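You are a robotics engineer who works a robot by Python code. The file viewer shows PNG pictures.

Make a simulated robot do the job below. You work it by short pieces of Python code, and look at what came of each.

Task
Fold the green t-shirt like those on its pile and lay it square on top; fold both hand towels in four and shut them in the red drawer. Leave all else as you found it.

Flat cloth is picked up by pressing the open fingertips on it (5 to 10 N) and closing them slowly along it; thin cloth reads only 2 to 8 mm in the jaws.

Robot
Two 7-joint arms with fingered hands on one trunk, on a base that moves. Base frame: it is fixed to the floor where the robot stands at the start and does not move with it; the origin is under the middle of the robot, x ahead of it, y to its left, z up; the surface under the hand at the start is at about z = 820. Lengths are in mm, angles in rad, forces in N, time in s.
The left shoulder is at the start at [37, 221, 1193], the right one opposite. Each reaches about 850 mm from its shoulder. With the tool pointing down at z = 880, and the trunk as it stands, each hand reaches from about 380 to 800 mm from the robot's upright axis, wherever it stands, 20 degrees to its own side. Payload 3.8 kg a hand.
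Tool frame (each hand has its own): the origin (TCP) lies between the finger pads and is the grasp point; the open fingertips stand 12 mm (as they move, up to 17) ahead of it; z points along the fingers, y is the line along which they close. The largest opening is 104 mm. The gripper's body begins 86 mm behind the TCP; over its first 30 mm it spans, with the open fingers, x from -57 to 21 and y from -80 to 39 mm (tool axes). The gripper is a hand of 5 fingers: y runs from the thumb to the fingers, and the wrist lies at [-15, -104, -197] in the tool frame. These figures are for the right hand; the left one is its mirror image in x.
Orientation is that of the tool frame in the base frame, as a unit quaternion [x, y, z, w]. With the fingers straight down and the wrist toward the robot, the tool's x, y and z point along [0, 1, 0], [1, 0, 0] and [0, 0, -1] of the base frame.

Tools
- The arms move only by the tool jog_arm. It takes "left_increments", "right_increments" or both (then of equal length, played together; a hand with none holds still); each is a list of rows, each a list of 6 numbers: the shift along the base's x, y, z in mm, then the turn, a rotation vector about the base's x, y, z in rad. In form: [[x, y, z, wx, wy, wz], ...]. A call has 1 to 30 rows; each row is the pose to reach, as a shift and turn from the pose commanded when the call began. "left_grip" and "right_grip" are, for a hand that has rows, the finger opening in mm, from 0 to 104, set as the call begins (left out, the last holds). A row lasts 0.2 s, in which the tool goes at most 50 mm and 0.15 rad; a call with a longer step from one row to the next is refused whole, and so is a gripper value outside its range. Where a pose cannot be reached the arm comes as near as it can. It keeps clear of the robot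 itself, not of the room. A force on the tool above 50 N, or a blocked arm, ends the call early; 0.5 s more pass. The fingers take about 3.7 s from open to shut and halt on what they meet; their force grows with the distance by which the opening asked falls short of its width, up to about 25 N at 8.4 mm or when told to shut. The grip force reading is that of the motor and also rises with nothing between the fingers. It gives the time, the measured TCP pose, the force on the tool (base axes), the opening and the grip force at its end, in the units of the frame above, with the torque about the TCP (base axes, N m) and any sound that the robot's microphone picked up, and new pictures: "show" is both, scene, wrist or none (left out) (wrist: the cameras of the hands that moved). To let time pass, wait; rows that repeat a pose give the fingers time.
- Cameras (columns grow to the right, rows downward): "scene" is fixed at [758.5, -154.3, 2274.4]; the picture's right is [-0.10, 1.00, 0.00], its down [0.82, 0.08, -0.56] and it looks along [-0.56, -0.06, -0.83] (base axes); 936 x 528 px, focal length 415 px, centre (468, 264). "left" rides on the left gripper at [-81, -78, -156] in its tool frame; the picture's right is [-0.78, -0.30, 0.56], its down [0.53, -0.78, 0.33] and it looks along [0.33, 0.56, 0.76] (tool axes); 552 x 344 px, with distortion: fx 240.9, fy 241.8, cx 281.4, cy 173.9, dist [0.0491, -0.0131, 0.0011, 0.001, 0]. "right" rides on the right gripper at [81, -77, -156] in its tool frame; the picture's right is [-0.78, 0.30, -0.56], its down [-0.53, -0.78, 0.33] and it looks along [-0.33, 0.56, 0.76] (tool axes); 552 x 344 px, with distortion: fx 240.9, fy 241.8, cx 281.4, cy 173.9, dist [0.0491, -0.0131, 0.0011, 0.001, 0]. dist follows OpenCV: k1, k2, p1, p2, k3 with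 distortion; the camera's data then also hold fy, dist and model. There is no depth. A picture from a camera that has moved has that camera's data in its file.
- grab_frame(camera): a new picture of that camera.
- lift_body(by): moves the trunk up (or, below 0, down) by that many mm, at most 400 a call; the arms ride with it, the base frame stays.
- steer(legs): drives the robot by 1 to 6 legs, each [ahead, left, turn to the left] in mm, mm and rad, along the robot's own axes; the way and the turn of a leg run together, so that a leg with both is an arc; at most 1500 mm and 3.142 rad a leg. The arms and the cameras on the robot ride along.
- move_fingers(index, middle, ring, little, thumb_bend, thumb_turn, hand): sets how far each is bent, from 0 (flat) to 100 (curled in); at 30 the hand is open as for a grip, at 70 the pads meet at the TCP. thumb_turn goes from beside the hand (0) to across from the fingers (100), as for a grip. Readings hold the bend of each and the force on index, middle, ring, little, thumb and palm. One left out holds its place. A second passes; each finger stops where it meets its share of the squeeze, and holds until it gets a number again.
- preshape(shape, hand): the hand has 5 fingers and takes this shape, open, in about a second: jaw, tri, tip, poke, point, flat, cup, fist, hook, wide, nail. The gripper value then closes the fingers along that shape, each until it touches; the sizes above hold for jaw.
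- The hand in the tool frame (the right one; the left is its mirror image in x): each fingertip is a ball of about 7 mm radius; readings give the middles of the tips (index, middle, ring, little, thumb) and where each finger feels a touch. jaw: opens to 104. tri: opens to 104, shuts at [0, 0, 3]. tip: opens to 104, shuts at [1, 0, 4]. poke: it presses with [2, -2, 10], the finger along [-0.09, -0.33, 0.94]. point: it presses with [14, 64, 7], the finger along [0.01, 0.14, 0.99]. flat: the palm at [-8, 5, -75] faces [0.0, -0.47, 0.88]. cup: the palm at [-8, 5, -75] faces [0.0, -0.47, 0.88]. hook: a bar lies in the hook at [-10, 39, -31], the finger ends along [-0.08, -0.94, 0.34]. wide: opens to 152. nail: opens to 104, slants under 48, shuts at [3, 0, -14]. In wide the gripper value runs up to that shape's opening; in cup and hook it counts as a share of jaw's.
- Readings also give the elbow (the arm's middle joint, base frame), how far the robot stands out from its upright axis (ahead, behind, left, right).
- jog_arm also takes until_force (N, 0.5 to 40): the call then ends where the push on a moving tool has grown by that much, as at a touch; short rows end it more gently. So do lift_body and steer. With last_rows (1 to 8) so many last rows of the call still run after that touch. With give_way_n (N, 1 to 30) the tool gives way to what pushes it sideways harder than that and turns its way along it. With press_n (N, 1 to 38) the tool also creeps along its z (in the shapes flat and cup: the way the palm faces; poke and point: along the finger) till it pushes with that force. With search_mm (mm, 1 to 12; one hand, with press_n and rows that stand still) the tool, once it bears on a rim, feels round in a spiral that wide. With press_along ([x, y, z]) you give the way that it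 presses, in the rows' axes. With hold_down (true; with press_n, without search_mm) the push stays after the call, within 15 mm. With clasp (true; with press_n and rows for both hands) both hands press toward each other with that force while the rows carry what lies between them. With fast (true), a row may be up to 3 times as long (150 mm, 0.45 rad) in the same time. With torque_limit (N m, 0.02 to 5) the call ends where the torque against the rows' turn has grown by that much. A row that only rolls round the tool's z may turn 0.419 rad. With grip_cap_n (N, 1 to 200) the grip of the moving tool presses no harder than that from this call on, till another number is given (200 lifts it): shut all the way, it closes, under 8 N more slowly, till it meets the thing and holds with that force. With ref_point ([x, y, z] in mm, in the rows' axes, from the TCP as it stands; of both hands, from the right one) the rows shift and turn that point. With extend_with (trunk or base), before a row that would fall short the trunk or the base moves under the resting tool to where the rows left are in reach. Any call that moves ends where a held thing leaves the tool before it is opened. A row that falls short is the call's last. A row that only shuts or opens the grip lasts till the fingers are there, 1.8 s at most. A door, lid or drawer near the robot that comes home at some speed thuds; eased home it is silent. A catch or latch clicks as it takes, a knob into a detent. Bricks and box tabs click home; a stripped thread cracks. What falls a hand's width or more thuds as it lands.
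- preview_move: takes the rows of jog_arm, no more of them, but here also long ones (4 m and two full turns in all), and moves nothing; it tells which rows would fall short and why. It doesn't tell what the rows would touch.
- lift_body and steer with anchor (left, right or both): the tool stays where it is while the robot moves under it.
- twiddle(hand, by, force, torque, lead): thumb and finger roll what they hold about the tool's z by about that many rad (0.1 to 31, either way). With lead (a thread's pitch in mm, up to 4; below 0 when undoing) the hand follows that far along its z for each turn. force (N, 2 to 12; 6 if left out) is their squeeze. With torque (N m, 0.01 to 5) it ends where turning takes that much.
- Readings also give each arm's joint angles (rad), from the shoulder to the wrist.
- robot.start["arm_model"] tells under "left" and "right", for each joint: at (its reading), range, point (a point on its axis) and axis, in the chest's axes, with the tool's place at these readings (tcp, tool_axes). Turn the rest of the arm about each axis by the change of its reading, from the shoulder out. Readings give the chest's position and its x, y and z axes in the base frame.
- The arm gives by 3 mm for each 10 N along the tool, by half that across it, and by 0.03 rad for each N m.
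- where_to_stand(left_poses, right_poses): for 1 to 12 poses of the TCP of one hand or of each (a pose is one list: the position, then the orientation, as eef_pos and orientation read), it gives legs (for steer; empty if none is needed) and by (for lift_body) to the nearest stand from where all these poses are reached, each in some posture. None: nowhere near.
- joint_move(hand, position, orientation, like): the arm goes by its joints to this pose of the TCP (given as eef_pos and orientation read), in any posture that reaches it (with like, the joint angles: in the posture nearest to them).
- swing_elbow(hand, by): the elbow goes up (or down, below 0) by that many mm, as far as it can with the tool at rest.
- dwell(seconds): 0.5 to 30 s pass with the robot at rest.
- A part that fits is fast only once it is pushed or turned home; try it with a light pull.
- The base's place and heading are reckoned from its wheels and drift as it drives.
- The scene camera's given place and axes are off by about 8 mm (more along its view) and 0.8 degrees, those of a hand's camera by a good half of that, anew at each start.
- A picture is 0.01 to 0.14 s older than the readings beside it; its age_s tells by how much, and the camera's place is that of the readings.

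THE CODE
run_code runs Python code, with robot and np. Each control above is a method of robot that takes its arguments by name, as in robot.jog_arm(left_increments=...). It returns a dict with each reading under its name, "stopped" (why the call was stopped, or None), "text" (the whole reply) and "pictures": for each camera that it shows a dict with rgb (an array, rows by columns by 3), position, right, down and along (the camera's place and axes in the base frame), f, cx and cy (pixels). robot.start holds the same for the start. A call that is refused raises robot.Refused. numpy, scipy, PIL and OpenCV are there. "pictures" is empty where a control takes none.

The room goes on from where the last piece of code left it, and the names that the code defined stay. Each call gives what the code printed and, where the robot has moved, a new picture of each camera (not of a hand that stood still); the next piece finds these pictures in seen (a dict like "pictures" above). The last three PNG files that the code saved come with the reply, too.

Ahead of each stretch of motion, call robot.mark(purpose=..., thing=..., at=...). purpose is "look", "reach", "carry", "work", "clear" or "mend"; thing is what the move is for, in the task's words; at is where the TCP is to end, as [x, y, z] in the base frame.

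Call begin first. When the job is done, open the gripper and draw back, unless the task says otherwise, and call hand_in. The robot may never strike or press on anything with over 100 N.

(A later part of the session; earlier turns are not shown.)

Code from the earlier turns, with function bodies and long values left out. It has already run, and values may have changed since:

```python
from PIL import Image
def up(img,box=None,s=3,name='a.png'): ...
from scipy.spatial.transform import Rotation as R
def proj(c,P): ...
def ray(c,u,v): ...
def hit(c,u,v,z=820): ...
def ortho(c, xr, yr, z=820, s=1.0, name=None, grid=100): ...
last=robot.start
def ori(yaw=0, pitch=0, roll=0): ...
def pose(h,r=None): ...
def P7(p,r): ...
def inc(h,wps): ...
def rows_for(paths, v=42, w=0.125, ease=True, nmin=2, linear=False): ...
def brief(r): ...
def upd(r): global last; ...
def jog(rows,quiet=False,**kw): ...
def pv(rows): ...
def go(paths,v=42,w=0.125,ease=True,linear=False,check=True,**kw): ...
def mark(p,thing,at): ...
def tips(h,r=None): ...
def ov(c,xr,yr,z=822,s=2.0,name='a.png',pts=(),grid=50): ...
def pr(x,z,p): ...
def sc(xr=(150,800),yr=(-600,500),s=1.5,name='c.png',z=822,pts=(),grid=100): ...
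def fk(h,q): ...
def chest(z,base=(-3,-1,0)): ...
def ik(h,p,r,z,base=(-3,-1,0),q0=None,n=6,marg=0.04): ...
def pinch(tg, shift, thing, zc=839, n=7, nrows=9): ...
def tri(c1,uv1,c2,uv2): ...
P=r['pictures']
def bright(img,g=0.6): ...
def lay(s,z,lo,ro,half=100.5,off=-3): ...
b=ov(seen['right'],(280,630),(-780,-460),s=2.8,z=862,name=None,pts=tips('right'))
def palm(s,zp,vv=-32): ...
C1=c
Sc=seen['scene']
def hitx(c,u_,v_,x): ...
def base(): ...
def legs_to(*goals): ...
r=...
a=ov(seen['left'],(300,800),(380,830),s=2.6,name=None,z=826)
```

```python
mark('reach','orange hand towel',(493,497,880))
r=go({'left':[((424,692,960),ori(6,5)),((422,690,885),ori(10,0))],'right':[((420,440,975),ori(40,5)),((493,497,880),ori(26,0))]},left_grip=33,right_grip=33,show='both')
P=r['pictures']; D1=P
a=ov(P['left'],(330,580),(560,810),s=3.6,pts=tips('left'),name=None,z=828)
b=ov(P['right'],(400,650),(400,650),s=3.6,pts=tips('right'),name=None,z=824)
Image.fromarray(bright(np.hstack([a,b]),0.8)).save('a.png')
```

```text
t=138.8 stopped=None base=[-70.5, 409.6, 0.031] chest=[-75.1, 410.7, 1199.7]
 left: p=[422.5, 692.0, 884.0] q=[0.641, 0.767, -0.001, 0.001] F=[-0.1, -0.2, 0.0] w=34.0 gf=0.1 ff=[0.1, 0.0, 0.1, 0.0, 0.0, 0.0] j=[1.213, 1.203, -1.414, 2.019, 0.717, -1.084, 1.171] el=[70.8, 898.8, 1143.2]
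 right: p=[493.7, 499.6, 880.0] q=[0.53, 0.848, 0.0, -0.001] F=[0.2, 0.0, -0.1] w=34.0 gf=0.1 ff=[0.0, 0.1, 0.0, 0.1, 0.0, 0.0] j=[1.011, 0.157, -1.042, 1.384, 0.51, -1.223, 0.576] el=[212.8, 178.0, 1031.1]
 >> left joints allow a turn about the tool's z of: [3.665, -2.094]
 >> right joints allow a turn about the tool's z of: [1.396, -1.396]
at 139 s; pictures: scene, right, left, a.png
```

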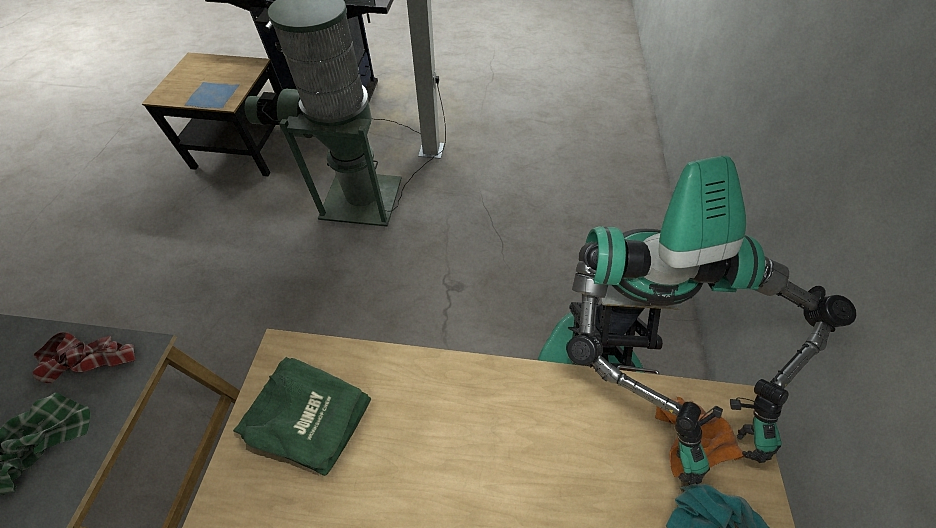

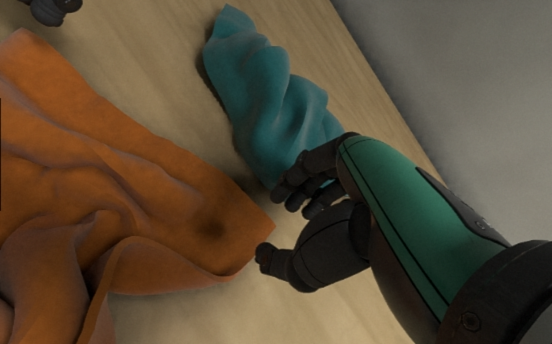

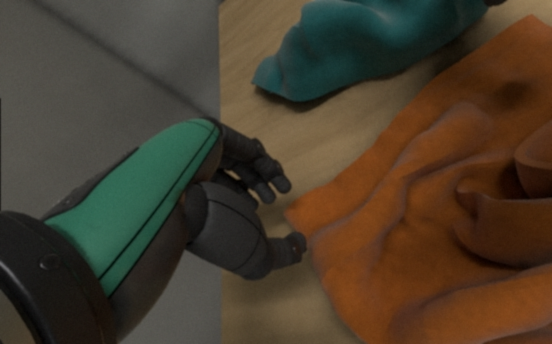

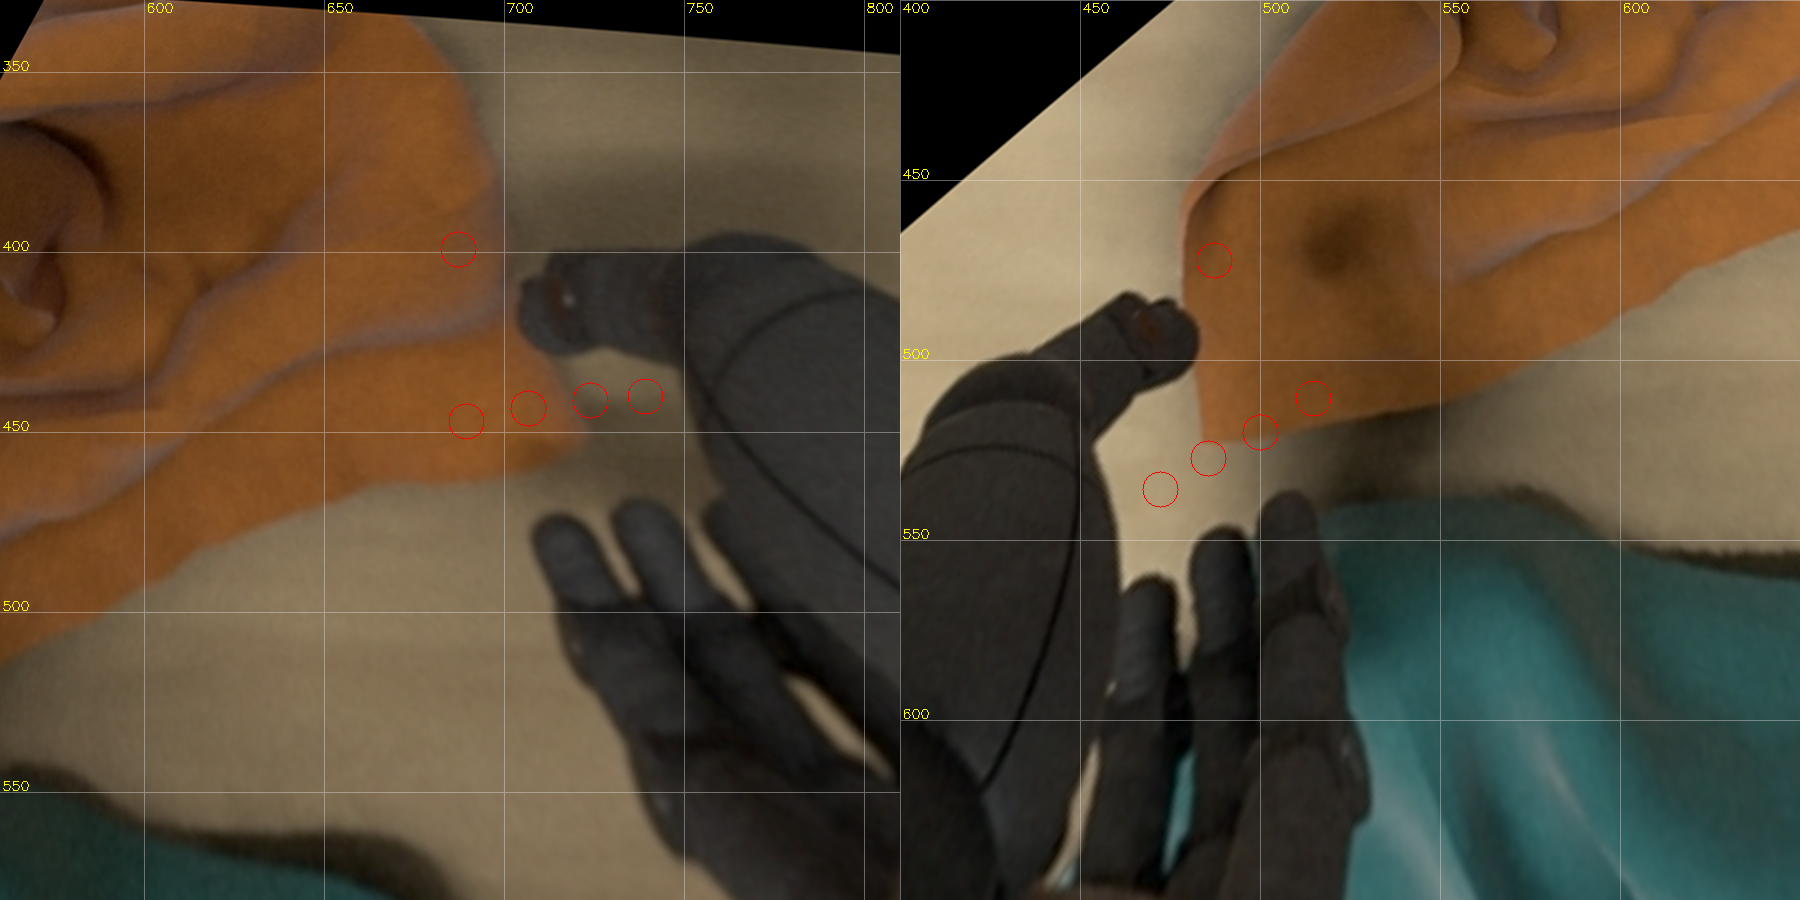

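```python
r=pinch({'left':((421,688),ori(8)),'right':((487,506),ori(26))},{'left':(0,0),'right':(0,0)},'orange hand towel',zc=840,n=7,nrows=7)
mark('carry','orange hand towel',(430,690,960))
r=go({'left':[((421,689,870),ori(8)),((420,692,960),ori(4,8))],'right':[((487,505,870),ori(26)),((472,495,960),ori(25,8))]},v=24)
```

```text
left touch [421.3, 688.1, 837.0] [0.6, 0.0, 5.7]
right touch [487.0, 504.3, 830.9] [0.1, -1.0, 7.1]
t=146.1 stopped=None base=[-70.5, 409.6, 0.031] chest=[-76.9, 410.7, 1199.0]
 left: p=[420.6, 688.4, 836.2] q=[0.656, 0.755, 0.001, 0.001] F=[-1.1, 1.7, 6.9] w=0.0 gf=25.1 ff=[0.1, 0.0, 0.1, 0.0, 0.0, 0.1] j=[1.171, 1.164, -1.494, 1.955, 0.616, -0.977, 1.21] el=[76.1, 893.0, 1129.9]
 right: p=[486.3, 504.6, 831.9] q=[0.529, 0.849, 0.001, 0.001] F=[-0.3, -1.2, 7.0] w=0.0 gf=25.3 ff=[0.1, 0.0, 0.0, 0.0, 0.0, 0.0] j=[0.942, 0.141, -1.077, 1.328, 0.445, -1.127, 0.593] el=[201.0, 183.0, 1013.0]
 >> left joints allow a turn about the tool's z of: [3.491, -2.269]
 >> right joints allow a turn about the tool's z of: [1.222, -1.222]
t=148.0 stopped=None base=[-70.5, 409.6, 0.031] chest=[-75.0, 410.9, 1199.3]
 left: p=[420.6, 691.4, 956.2] q=[0.682, 0.728, 0.051, 0.048] F=[0.0, -1.1, -0.3] w=0.0 gf=24.5 ff=[0.0, 0.0, 0.0, 0.0, 0.0, 0.0] j=[1.283, 1.335, -1.351, 2.173, 0.737, -1.038, 1.084] el=[41.1, 913.0, 1165.8]
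 right: p=[472.3, 494.9, 956.2] q=[0.536, 0.841, 0.057, 0.037] F=[0.0, 0.6, -0.2] w=0.0 gf=24.8 ff=[0.0, 0.0, 0.0, 0.1, 0.0, 0.0] j=[1.007, 0.244, -0.995, 1.681, 0.438, -1.339, 0.675] el=[212.0, 152.0, 1031.8]
 >> left joints allow a turn about the tool's z of: [3.665, -2.094]
 >> right joints allow a turn about the tool's z of: [1.396, -2.094]
at 148 s; pictures: scene, right, left
```

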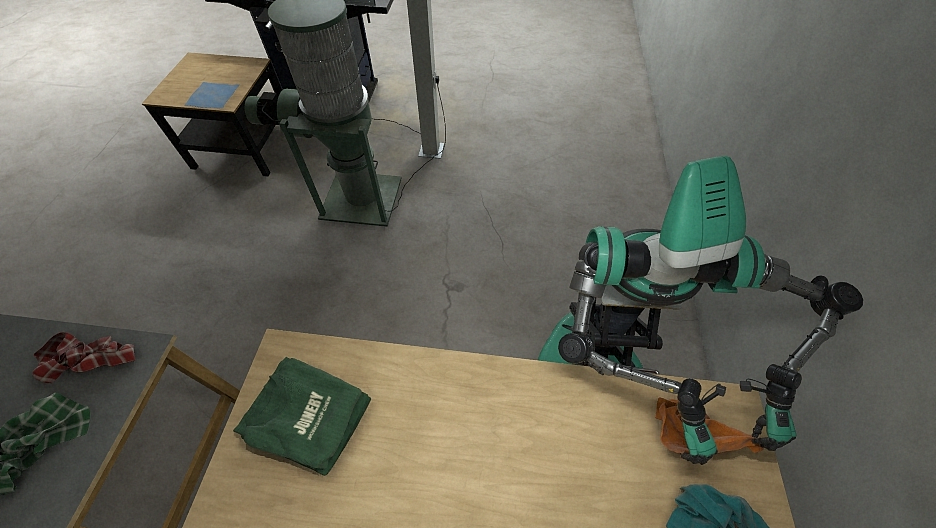

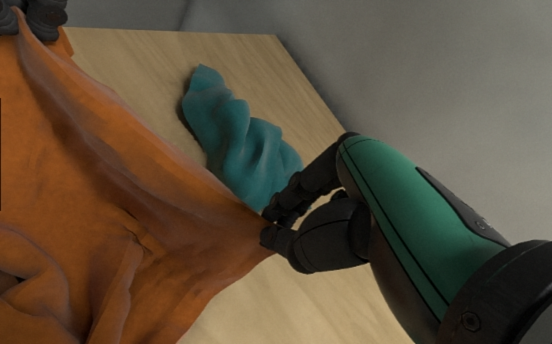

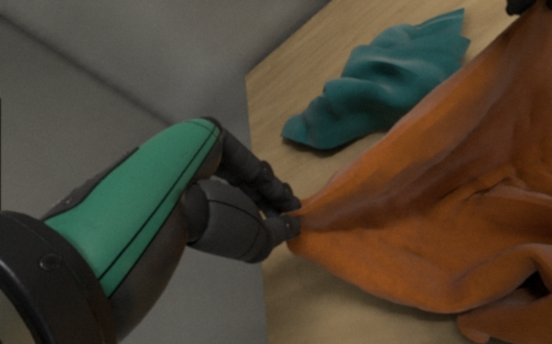

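```python
mark('carry','orange hand towel',(500,120,1350))
r=go({'left':[((425,660,1160),ori(-3,24)),((480,560,1355),ori(-9,42))],'right':[((450,459,1160),ori(17,24)),((487,357,1355),ori(13,42))]},v=32)
r=upd(robot.steer(legs=legs_to((-60,10,0.0)))); brief(r)
c=robot.grab_frame(camera='scene')['pictures']['scene']; up(bright(c['rgb'],0.8),(460,330,660,528),6,'a.png')
```

```text
t=151.9 stopped=None base=[-70.5, 409.6, 0.031] chest=[-75.0, 411.2, 1199.3]
 left: p=[480.1, 560.8, 1354.3] q=[0.71, 0.607, 0.233, 0.271] F=[-0.6, -2.6, -1.5] w=0.0 gf=25.2 ff=[0.0, 0.0, 0.1, 0.0, 0.1, 0.0] j=[1.843, 0.888, -1.038, 1.958, 0.881, -1.243, 0.876] el=[149.0, 850.1, 1246.9]
 right: p=[487.8, 357.2, 1355.0] q=[0.582, 0.73, 0.279, 0.224] F=[0.0, 0.0, 0.0] w=0.0 gf=25.4 ff=[0.0, 0.0, 0.1, 0.1, 0.1, 0.0] j=[1.461, 0.379, -0.562, 1.911, 0.469, -1.578, 0.606] el=[251.1, 105.9, 1165.1]
 >> left joints allow a turn about the tool's z of: [3.316, -2.443]
 >> right joints allow a turn about the tool's z of: [0.873, -3.316]
t=155.1 stopped=None base=[-64.4, 11.0, -0.006] chest=[-64.7, 10.0, 1199.4]
 left: p=[495.8, 137.6, 1354.8] q=[0.722, 0.593, 0.228, 0.276] F=[-0.2, -2.6, -1.4] w=0.0 gf=25.5 ff=[0.0, 0.1, 0.0, 0.1, 0.1, 0.0] j=[1.843, 0.887, -1.038, 1.957, 0.881, -1.243, 0.876] el=[176.1, 441.0, 1247.9]
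 right: p=[495.3, -65.4, 1354.4] q=[0.596, 0.718, 0.277, 0.227] F=[0.2, 0.0, 0.0] w=0.0 gf=24.4 ff=[0.0, 0.0, 0.0, 0.1, 0.0, 0.0] j=[1.459, 0.377, -0.56, 1.913, 0.468, -1.578, 0.609] el=[248.9, -304.9, 1164.0]
at 155 s; pictures: scene, right, left, a.png
```

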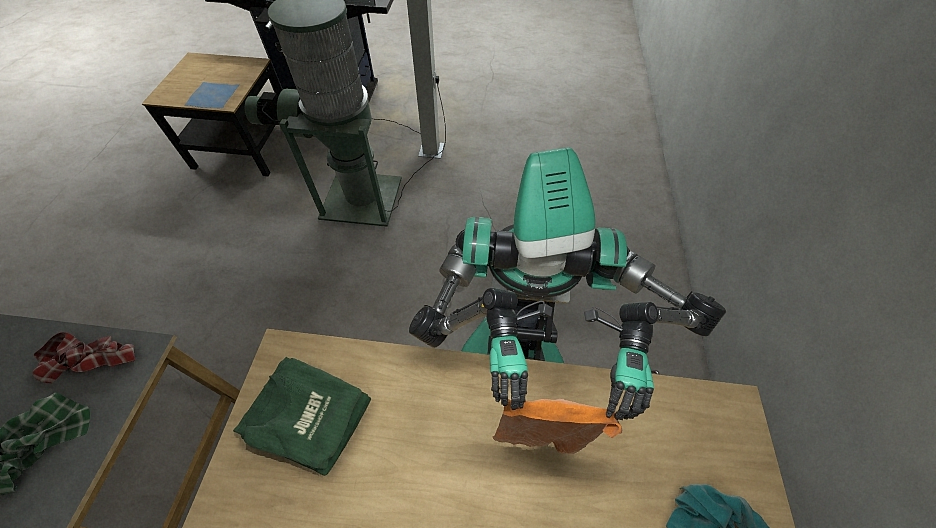

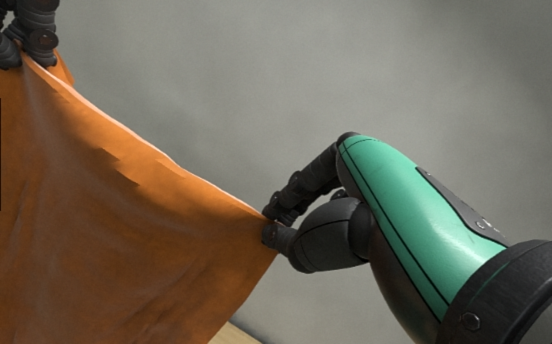

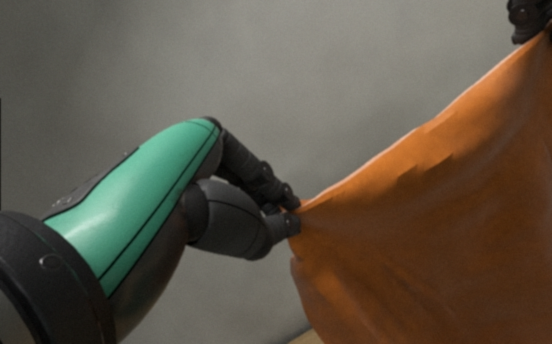

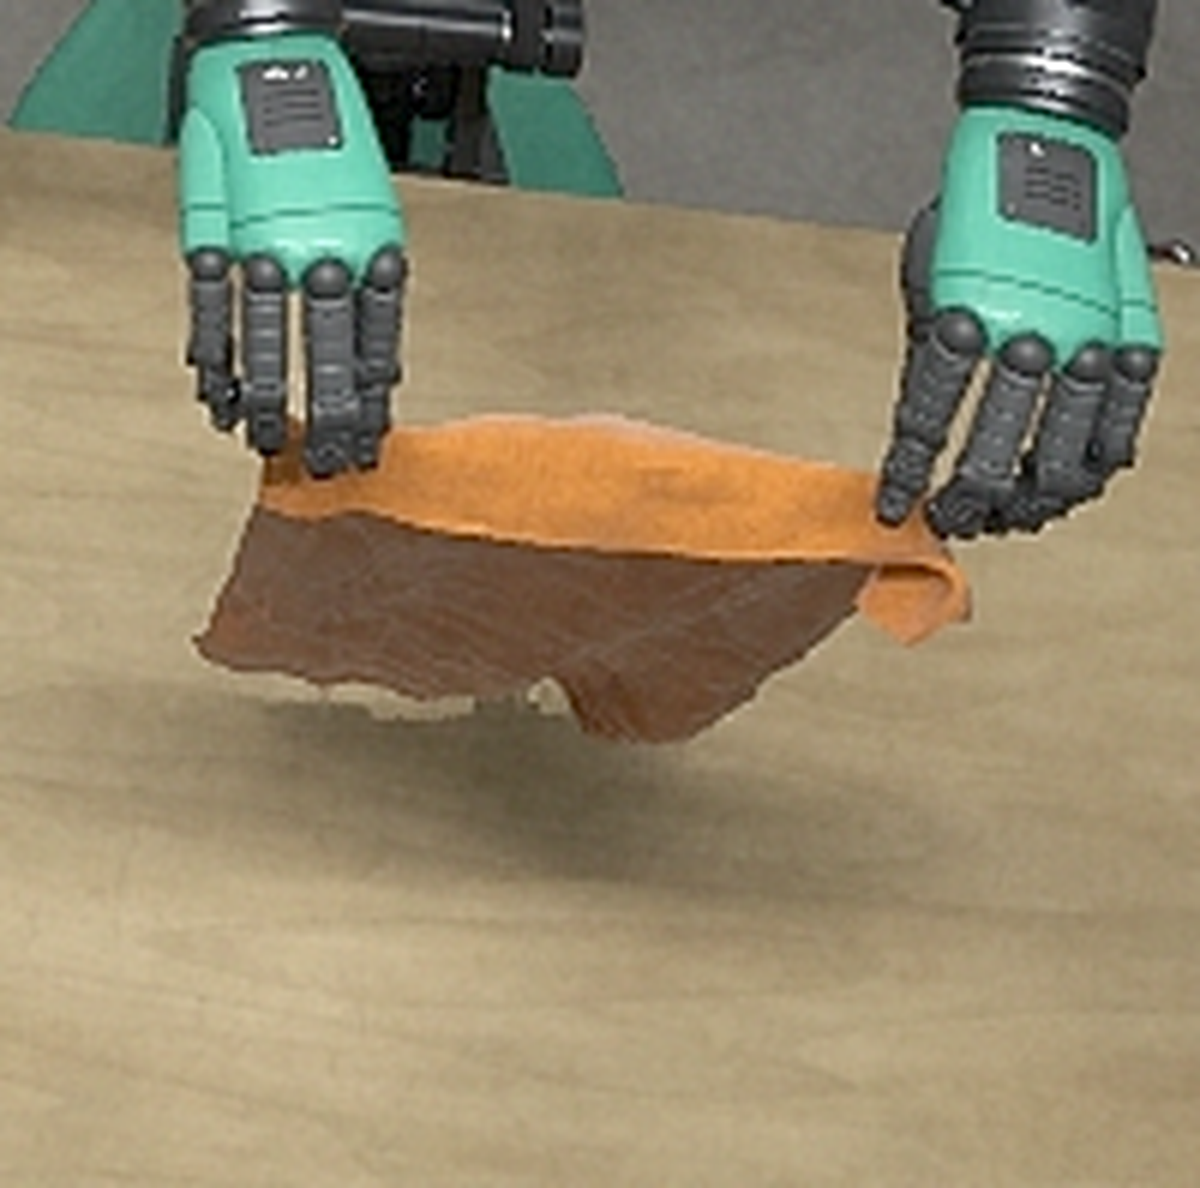

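```python
def tw(x,z,p,yc=30,half=102,toe=11,dz=0,dx=0): return ((x+dx,yc+half,z+dz),ori(-toe,p)),((x-dx,yc-half,z-dz),ori(toe,p))
W=[tw(640,1335,42),tw(620,1270,38),tw(500,1150,24),tw(385,1055,8,toe=15)]
mark('work','orange hand towel',W[-1][0][0])
r=go({'left':[a for a,b in W],'right':[b for a,b in W]},v=28)
c=sc(xr=(200,720),yr=(-250,350),s=2.5,z=823,grid=50)
```

```text
t=160.0 stopped=None base=[-64.5, 11.2, -0.006] chest=[-65.0, 11.6, 1200.1]
 left: p=[384.4, 134.1, 1055.1] q=[0.792, 0.607, 0.042, 0.055] F=[-0.1, -1.5, -0.6] w=0.0 gf=24.5 ff=[0.0, 0.0, 0.1, 0.0, 0.0, 0.0] j=[1.48, 1.107, -1.243, 2.36, 0.972, -1.309, 1.021] el=[132.8, 480.0, 1178.0]
 right: p=[384.4, -70.0, 1055.4] q=[0.607, 0.791, 0.056, 0.045] F=[-0.3, 1.5, -0.1] w=0.0 gf=25.3 ff=[0.0, 0.0, 0.0, 0.0, 0.0, 0.0] j=[0.873, 0.597, -0.648, 2.316, 0.616, -1.744, 0.744] el=[166.1, -360.9, 1034.1]
 >> left joints allow a turn about the tool's z of: [3.84, -1.92]
 >> right joints allow a turn about the tool's z of: [1.92, -3.84]
at 160 s; pictures: scene, right, left, c.png
```

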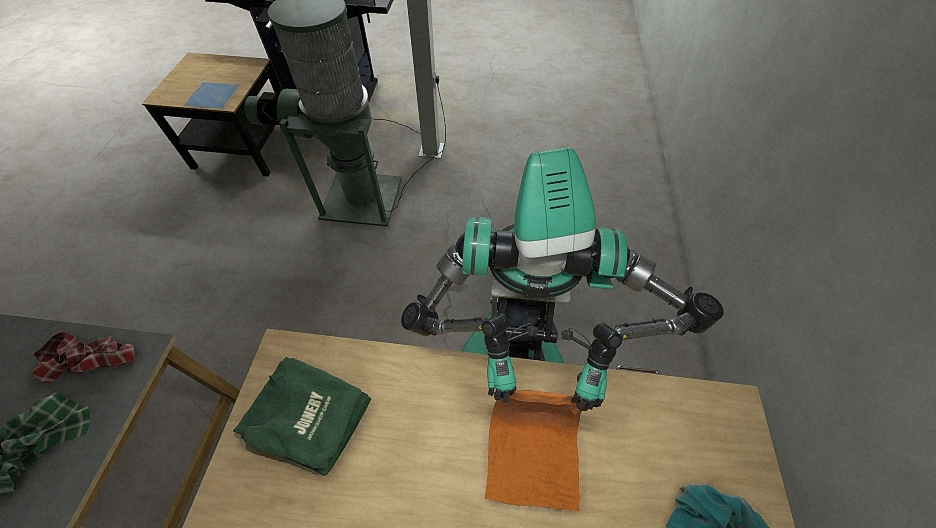

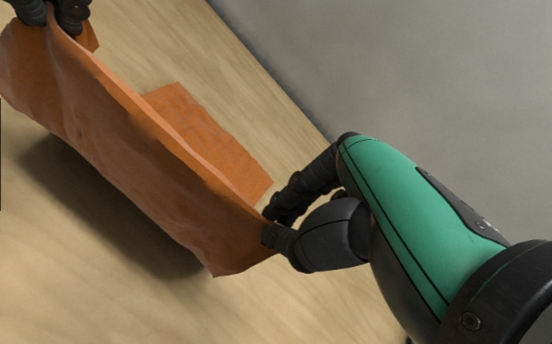

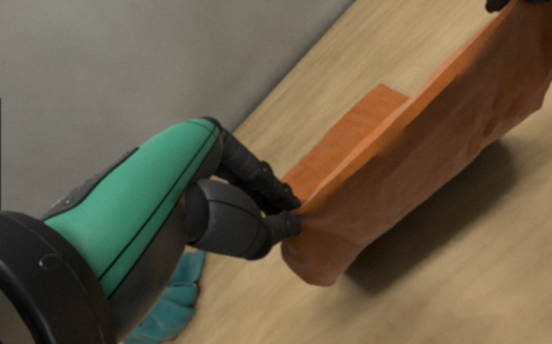

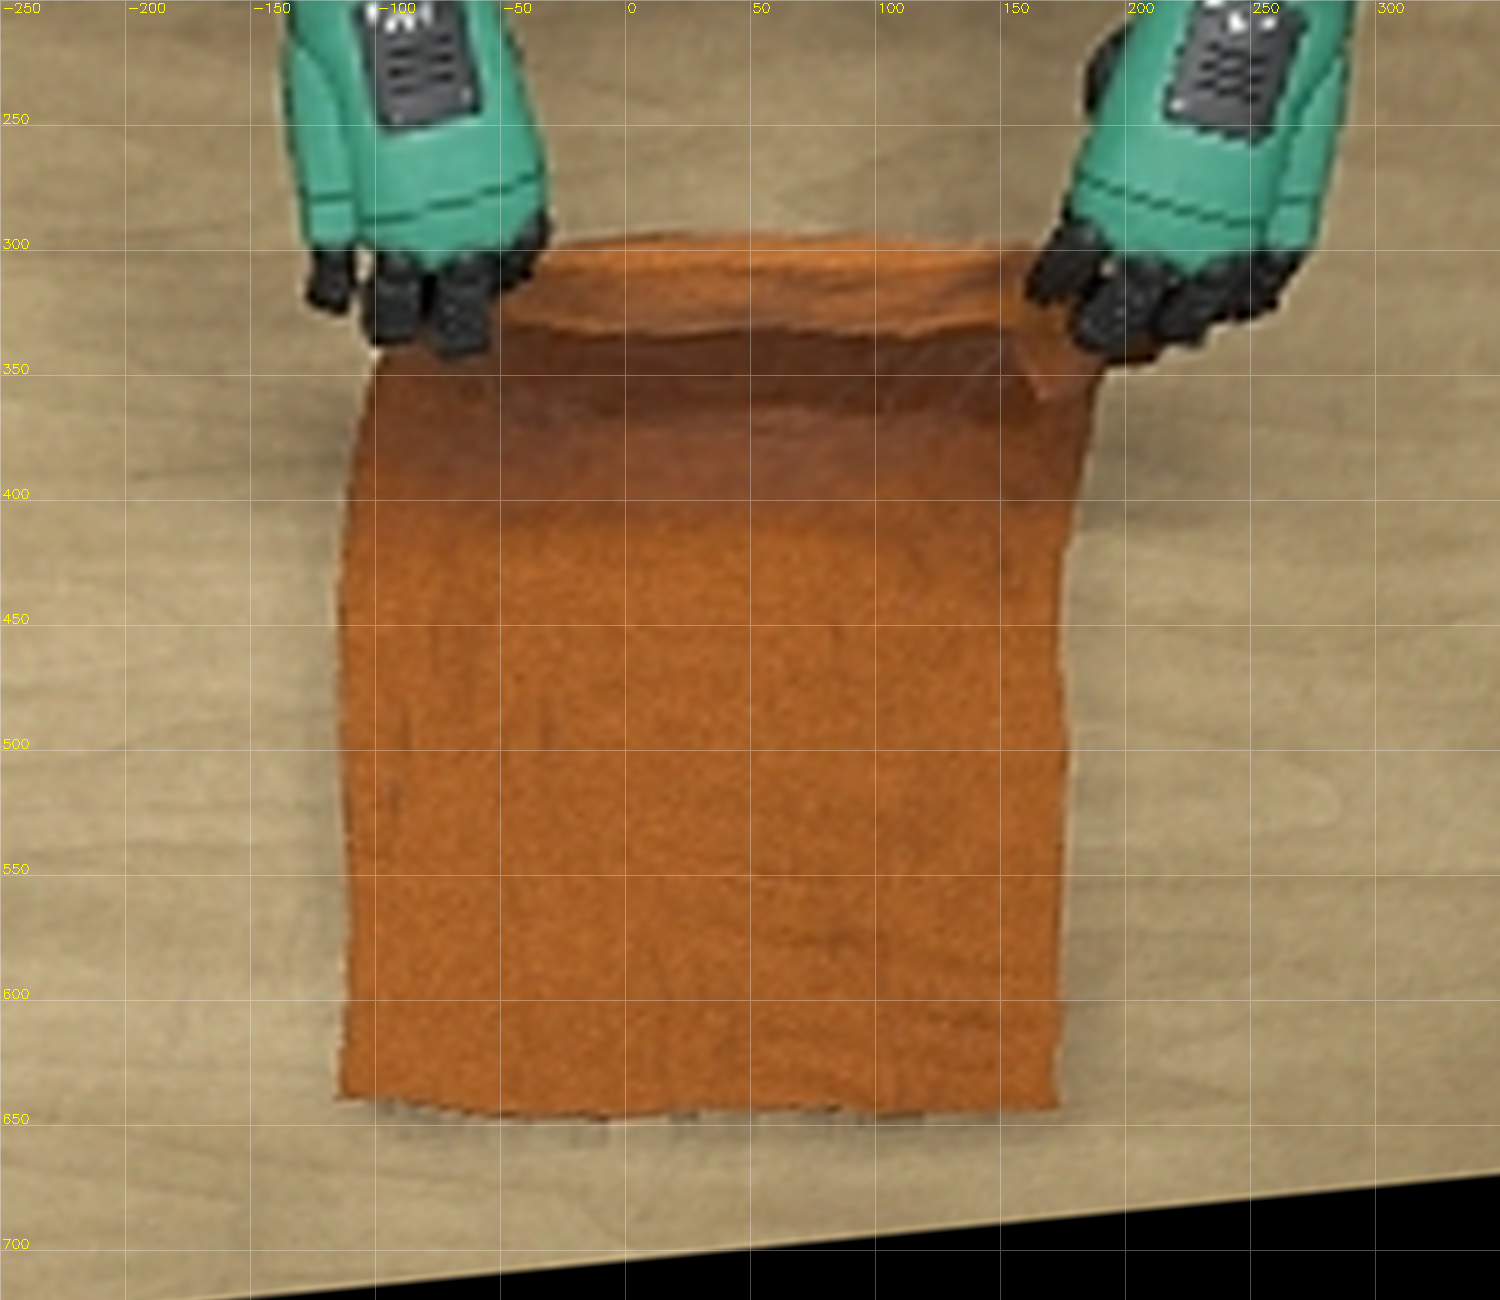

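```python
mark('work','orange hand towel',(265,134,1055))
r=upd(robot.steer(legs=[[-120,0,0]])); brief(r)
c=sc(xr=(150,670),yr=(-250,350),s=2.5,z=823,grid=50)
```

```text
t=162.0 stopped=None base=[-180.9, 11.7, -0.002] chest=[-182.8, 12.7, 1199.9]
 left: p=[266.2, 135.8, 1054.7] q=[0.791, 0.608, 0.042, 0.055] F=[0.3, -1.8, -0.5] w=0.0 gf=25.3 ff=[0.0, 0.0, 0.0, 0.0, 0.0, 0.0] j=[1.48, 1.105, -1.243, 2.36, 0.97, -1.311, 1.023] el=[14.2, 480.8, 1178.0]
 right: p=[266.7, -68.1, 1055.2] q=[0.607, 0.792, 0.055, 0.043] F=[0.2, 1.1, 0.3] w=0.0 gf=25.3 ff=[0.0, 0.1, 0.0, 0.0, 0.1, 0.0] j=[0.873, 0.597, -0.646, 2.316, 0.618, -1.745, 0.744] el=[48.1, -359.0, 1034.0]
at 162 s; pictures: scene, right, left, c.png
```

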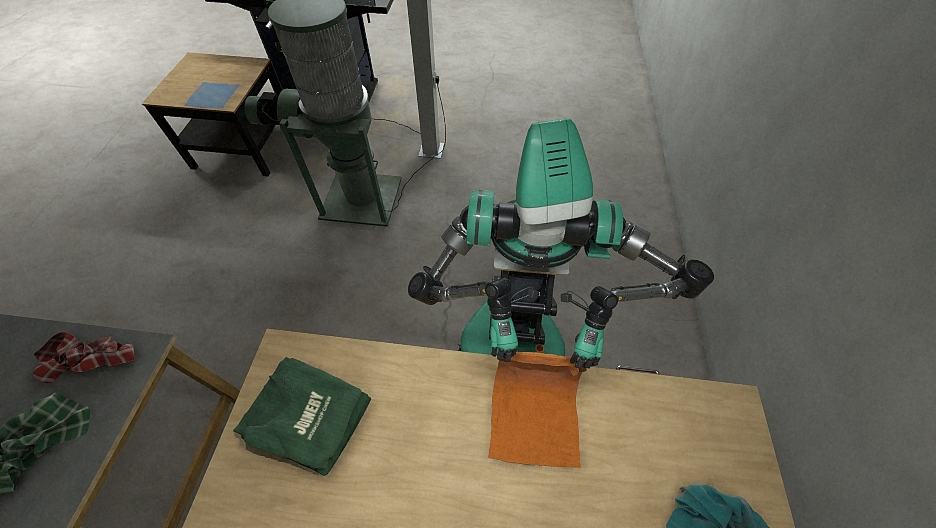

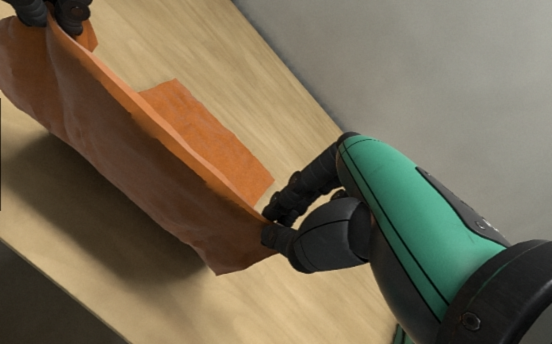

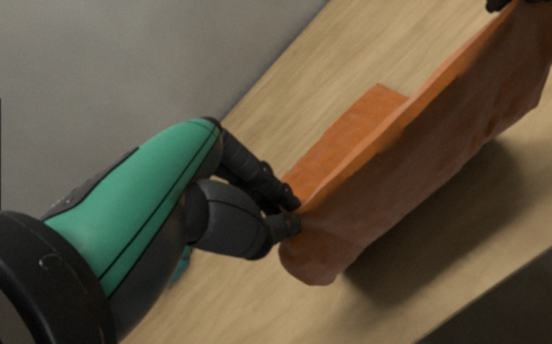

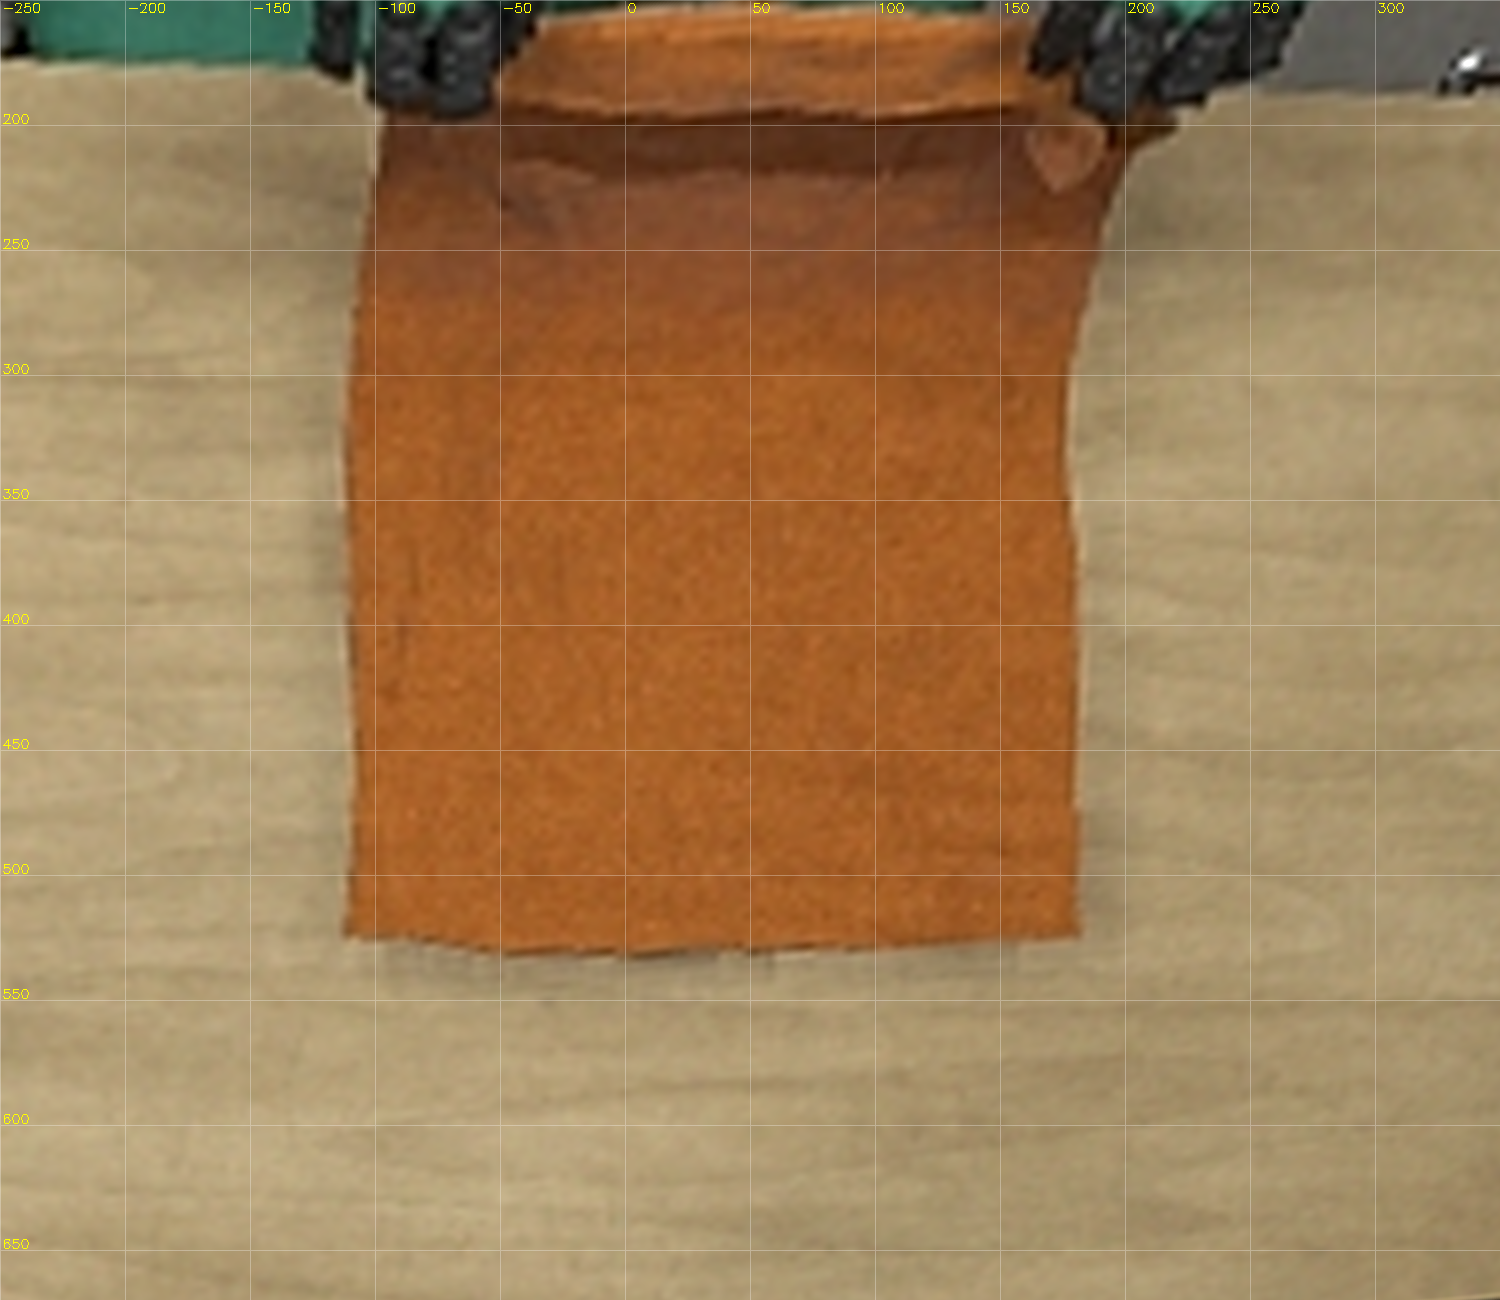

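```python
W=[tw(300,1025,6,yc=35,toe=14),tw(405,935,2,yc=35,toe=12),tw(468,885,0,yc=35,toe=11,dx=-4),tw(468,856,0,yc=35,toe=11,dx=-4)]
mark('work','orange hand towel',W[-1][0][0])
r=go({'left':[a for a,b in W],'right':[b for a,b in W]},v=24,show='both')
P=r['pictures']
c=sc(xr=(200,620),yr=(-200,300),s=3,z=826,grid=50)
a=ov(P['left'],(380,600),(0,250),s=3.6,pts=tips('left'),name=None,z=826)
b=ov(P['right'],(380,600),(-170,80),s=3.6,pts=tips('right'),name=None,z=826)
Image.fromarray(bright(np.hstack([b,a]),0.8)).save('a.png')
```

```text
t=165.4 stopped=None base=[-180.8, 11.7, -0.002] chest=[-183.3, 12.6, 1200.0]
 left: p=[464.0, 136.5, 855.8] q=[0.772, 0.635, 0.003, 0.001] F=[0.0, -0.6, 0.3] w=0.0 gf=25.0 ff=[0.0, 0.1, 0.1, 0.1, 0.1, 0.0] j=[1.295, 0.572, -1.428, 1.302, 0.878, -0.897, 0.707] el=[103.1, 365.9, 1106.9]
 right: p=[471.2, -67.1, 856.3] q=[0.635, 0.773, 0.003, 0.002] F=[0.0, 0.6, 0.0] w=0.0 gf=25.0 ff=[0.0, 0.0, 0.0, 0.0, 0.0, 0.0] j=[0.956, 0.274, -0.81, 1.203, 0.487, -1.117, 0.436] el=[87.1, -268.0, 1026.0]
 >> left joints allow a turn about the tool's z of: [1.222, -1.571]
 >> right joints allow a turn about the tool's z of: [1.222, -1.047]
at 165 s; pictures: scene, right, left, c.png, a.png
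```

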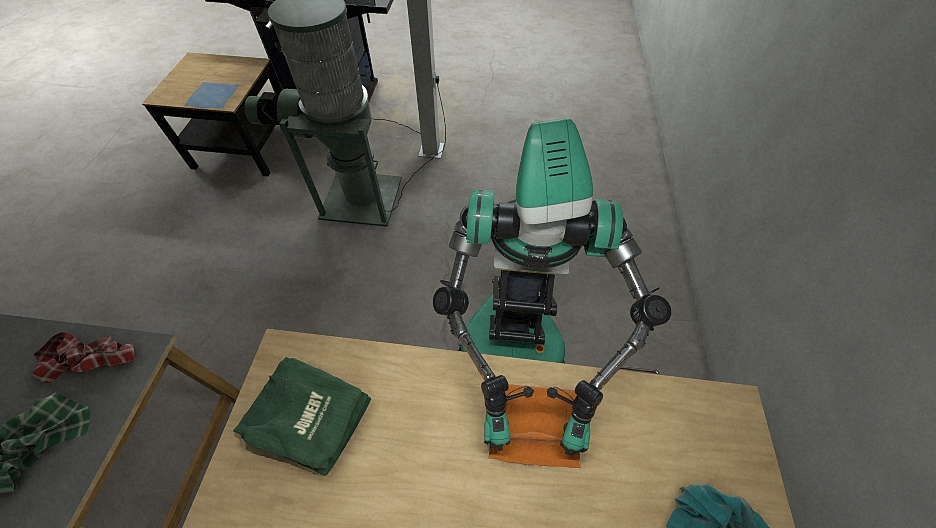

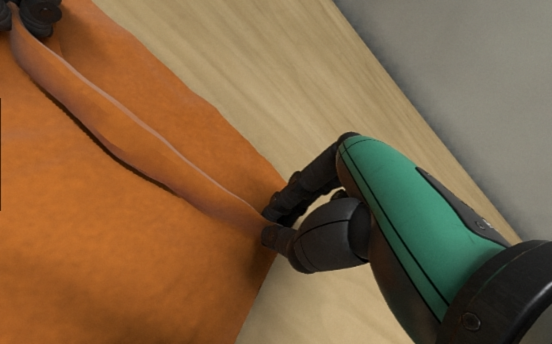

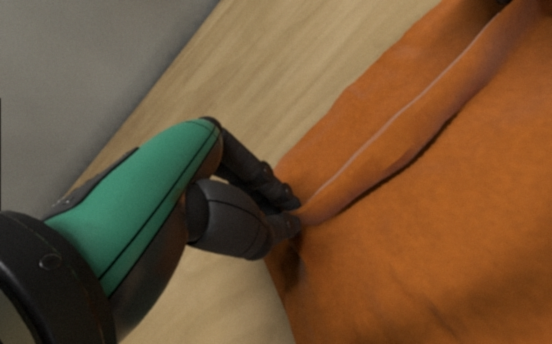

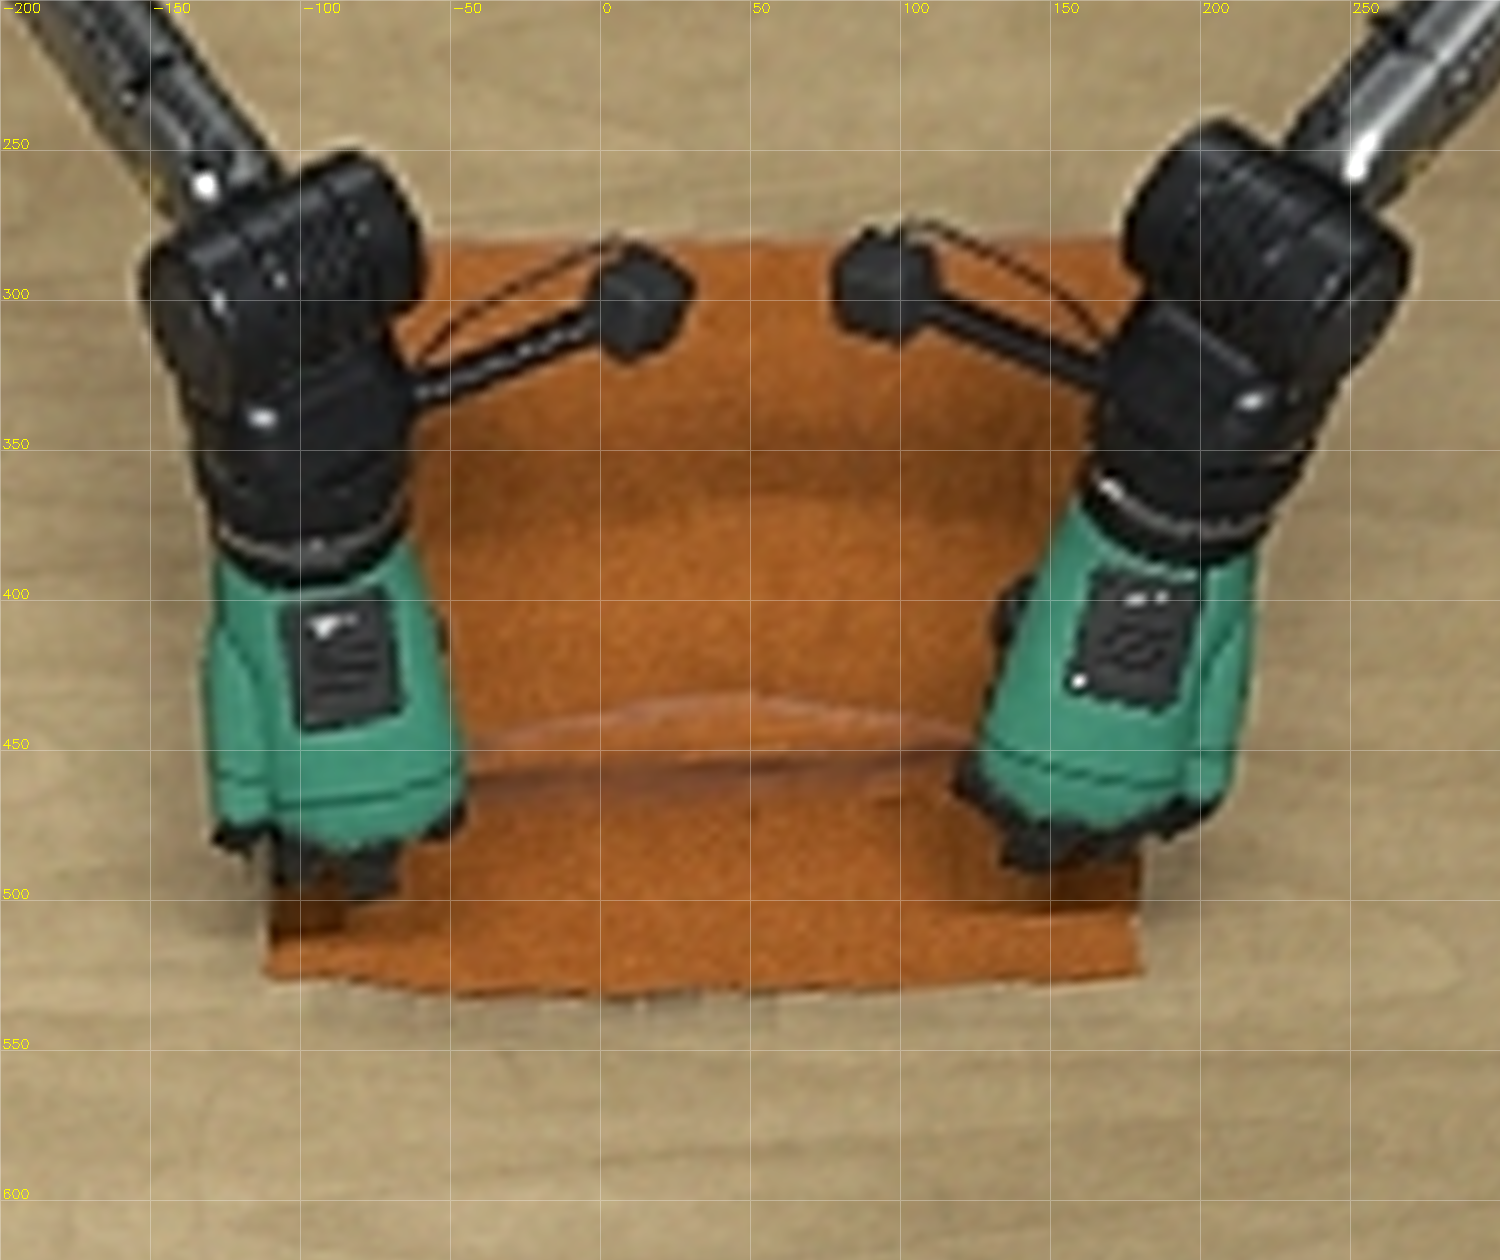

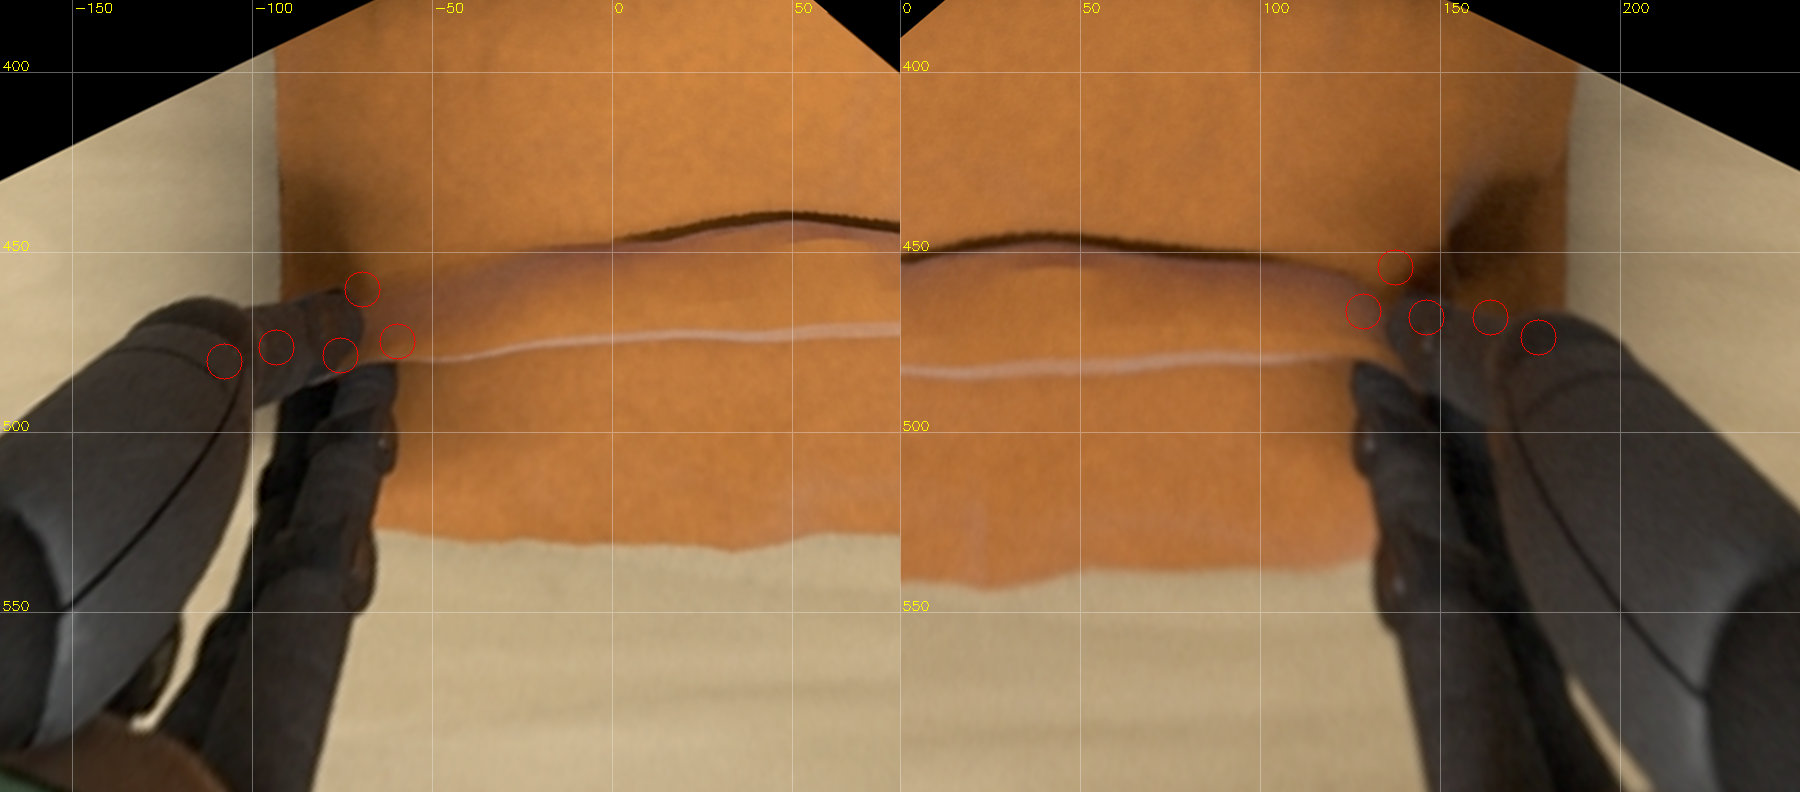

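```python
def avg(cam,n=6):
    fr=[robot.grab_frame(camera=cam)['pictures'][cam] for i in range(n)]
    c=dict(fr[0]); c['rgb']=np.mean([f['rgb'].astype(float) for f in fr],0).round().astype(np.uint8); return c
def stretch(img,lo=1,hi=99):
    g=img.astype(float); a,b=np.percentile(g.mean(2),[lo,hi]); return np.clip((g-a*0.8)/(b*1.25-a*0.8)*255,0,255).astype(np.uint8)
c=avg('scene'); up(stretch(c['rgb'][420:475,480:595]),None,13,'a.png')
c=avg('right'); up(stretch(c['rgb'][0:280,0:320]),None,4,'b.png')
c=avg('left'); up(stretch(c['rgb'][0:300,240:552]),None,4,'c.png')
```

```text
at 165 s; pictures: a.png, b.png, c.png
```

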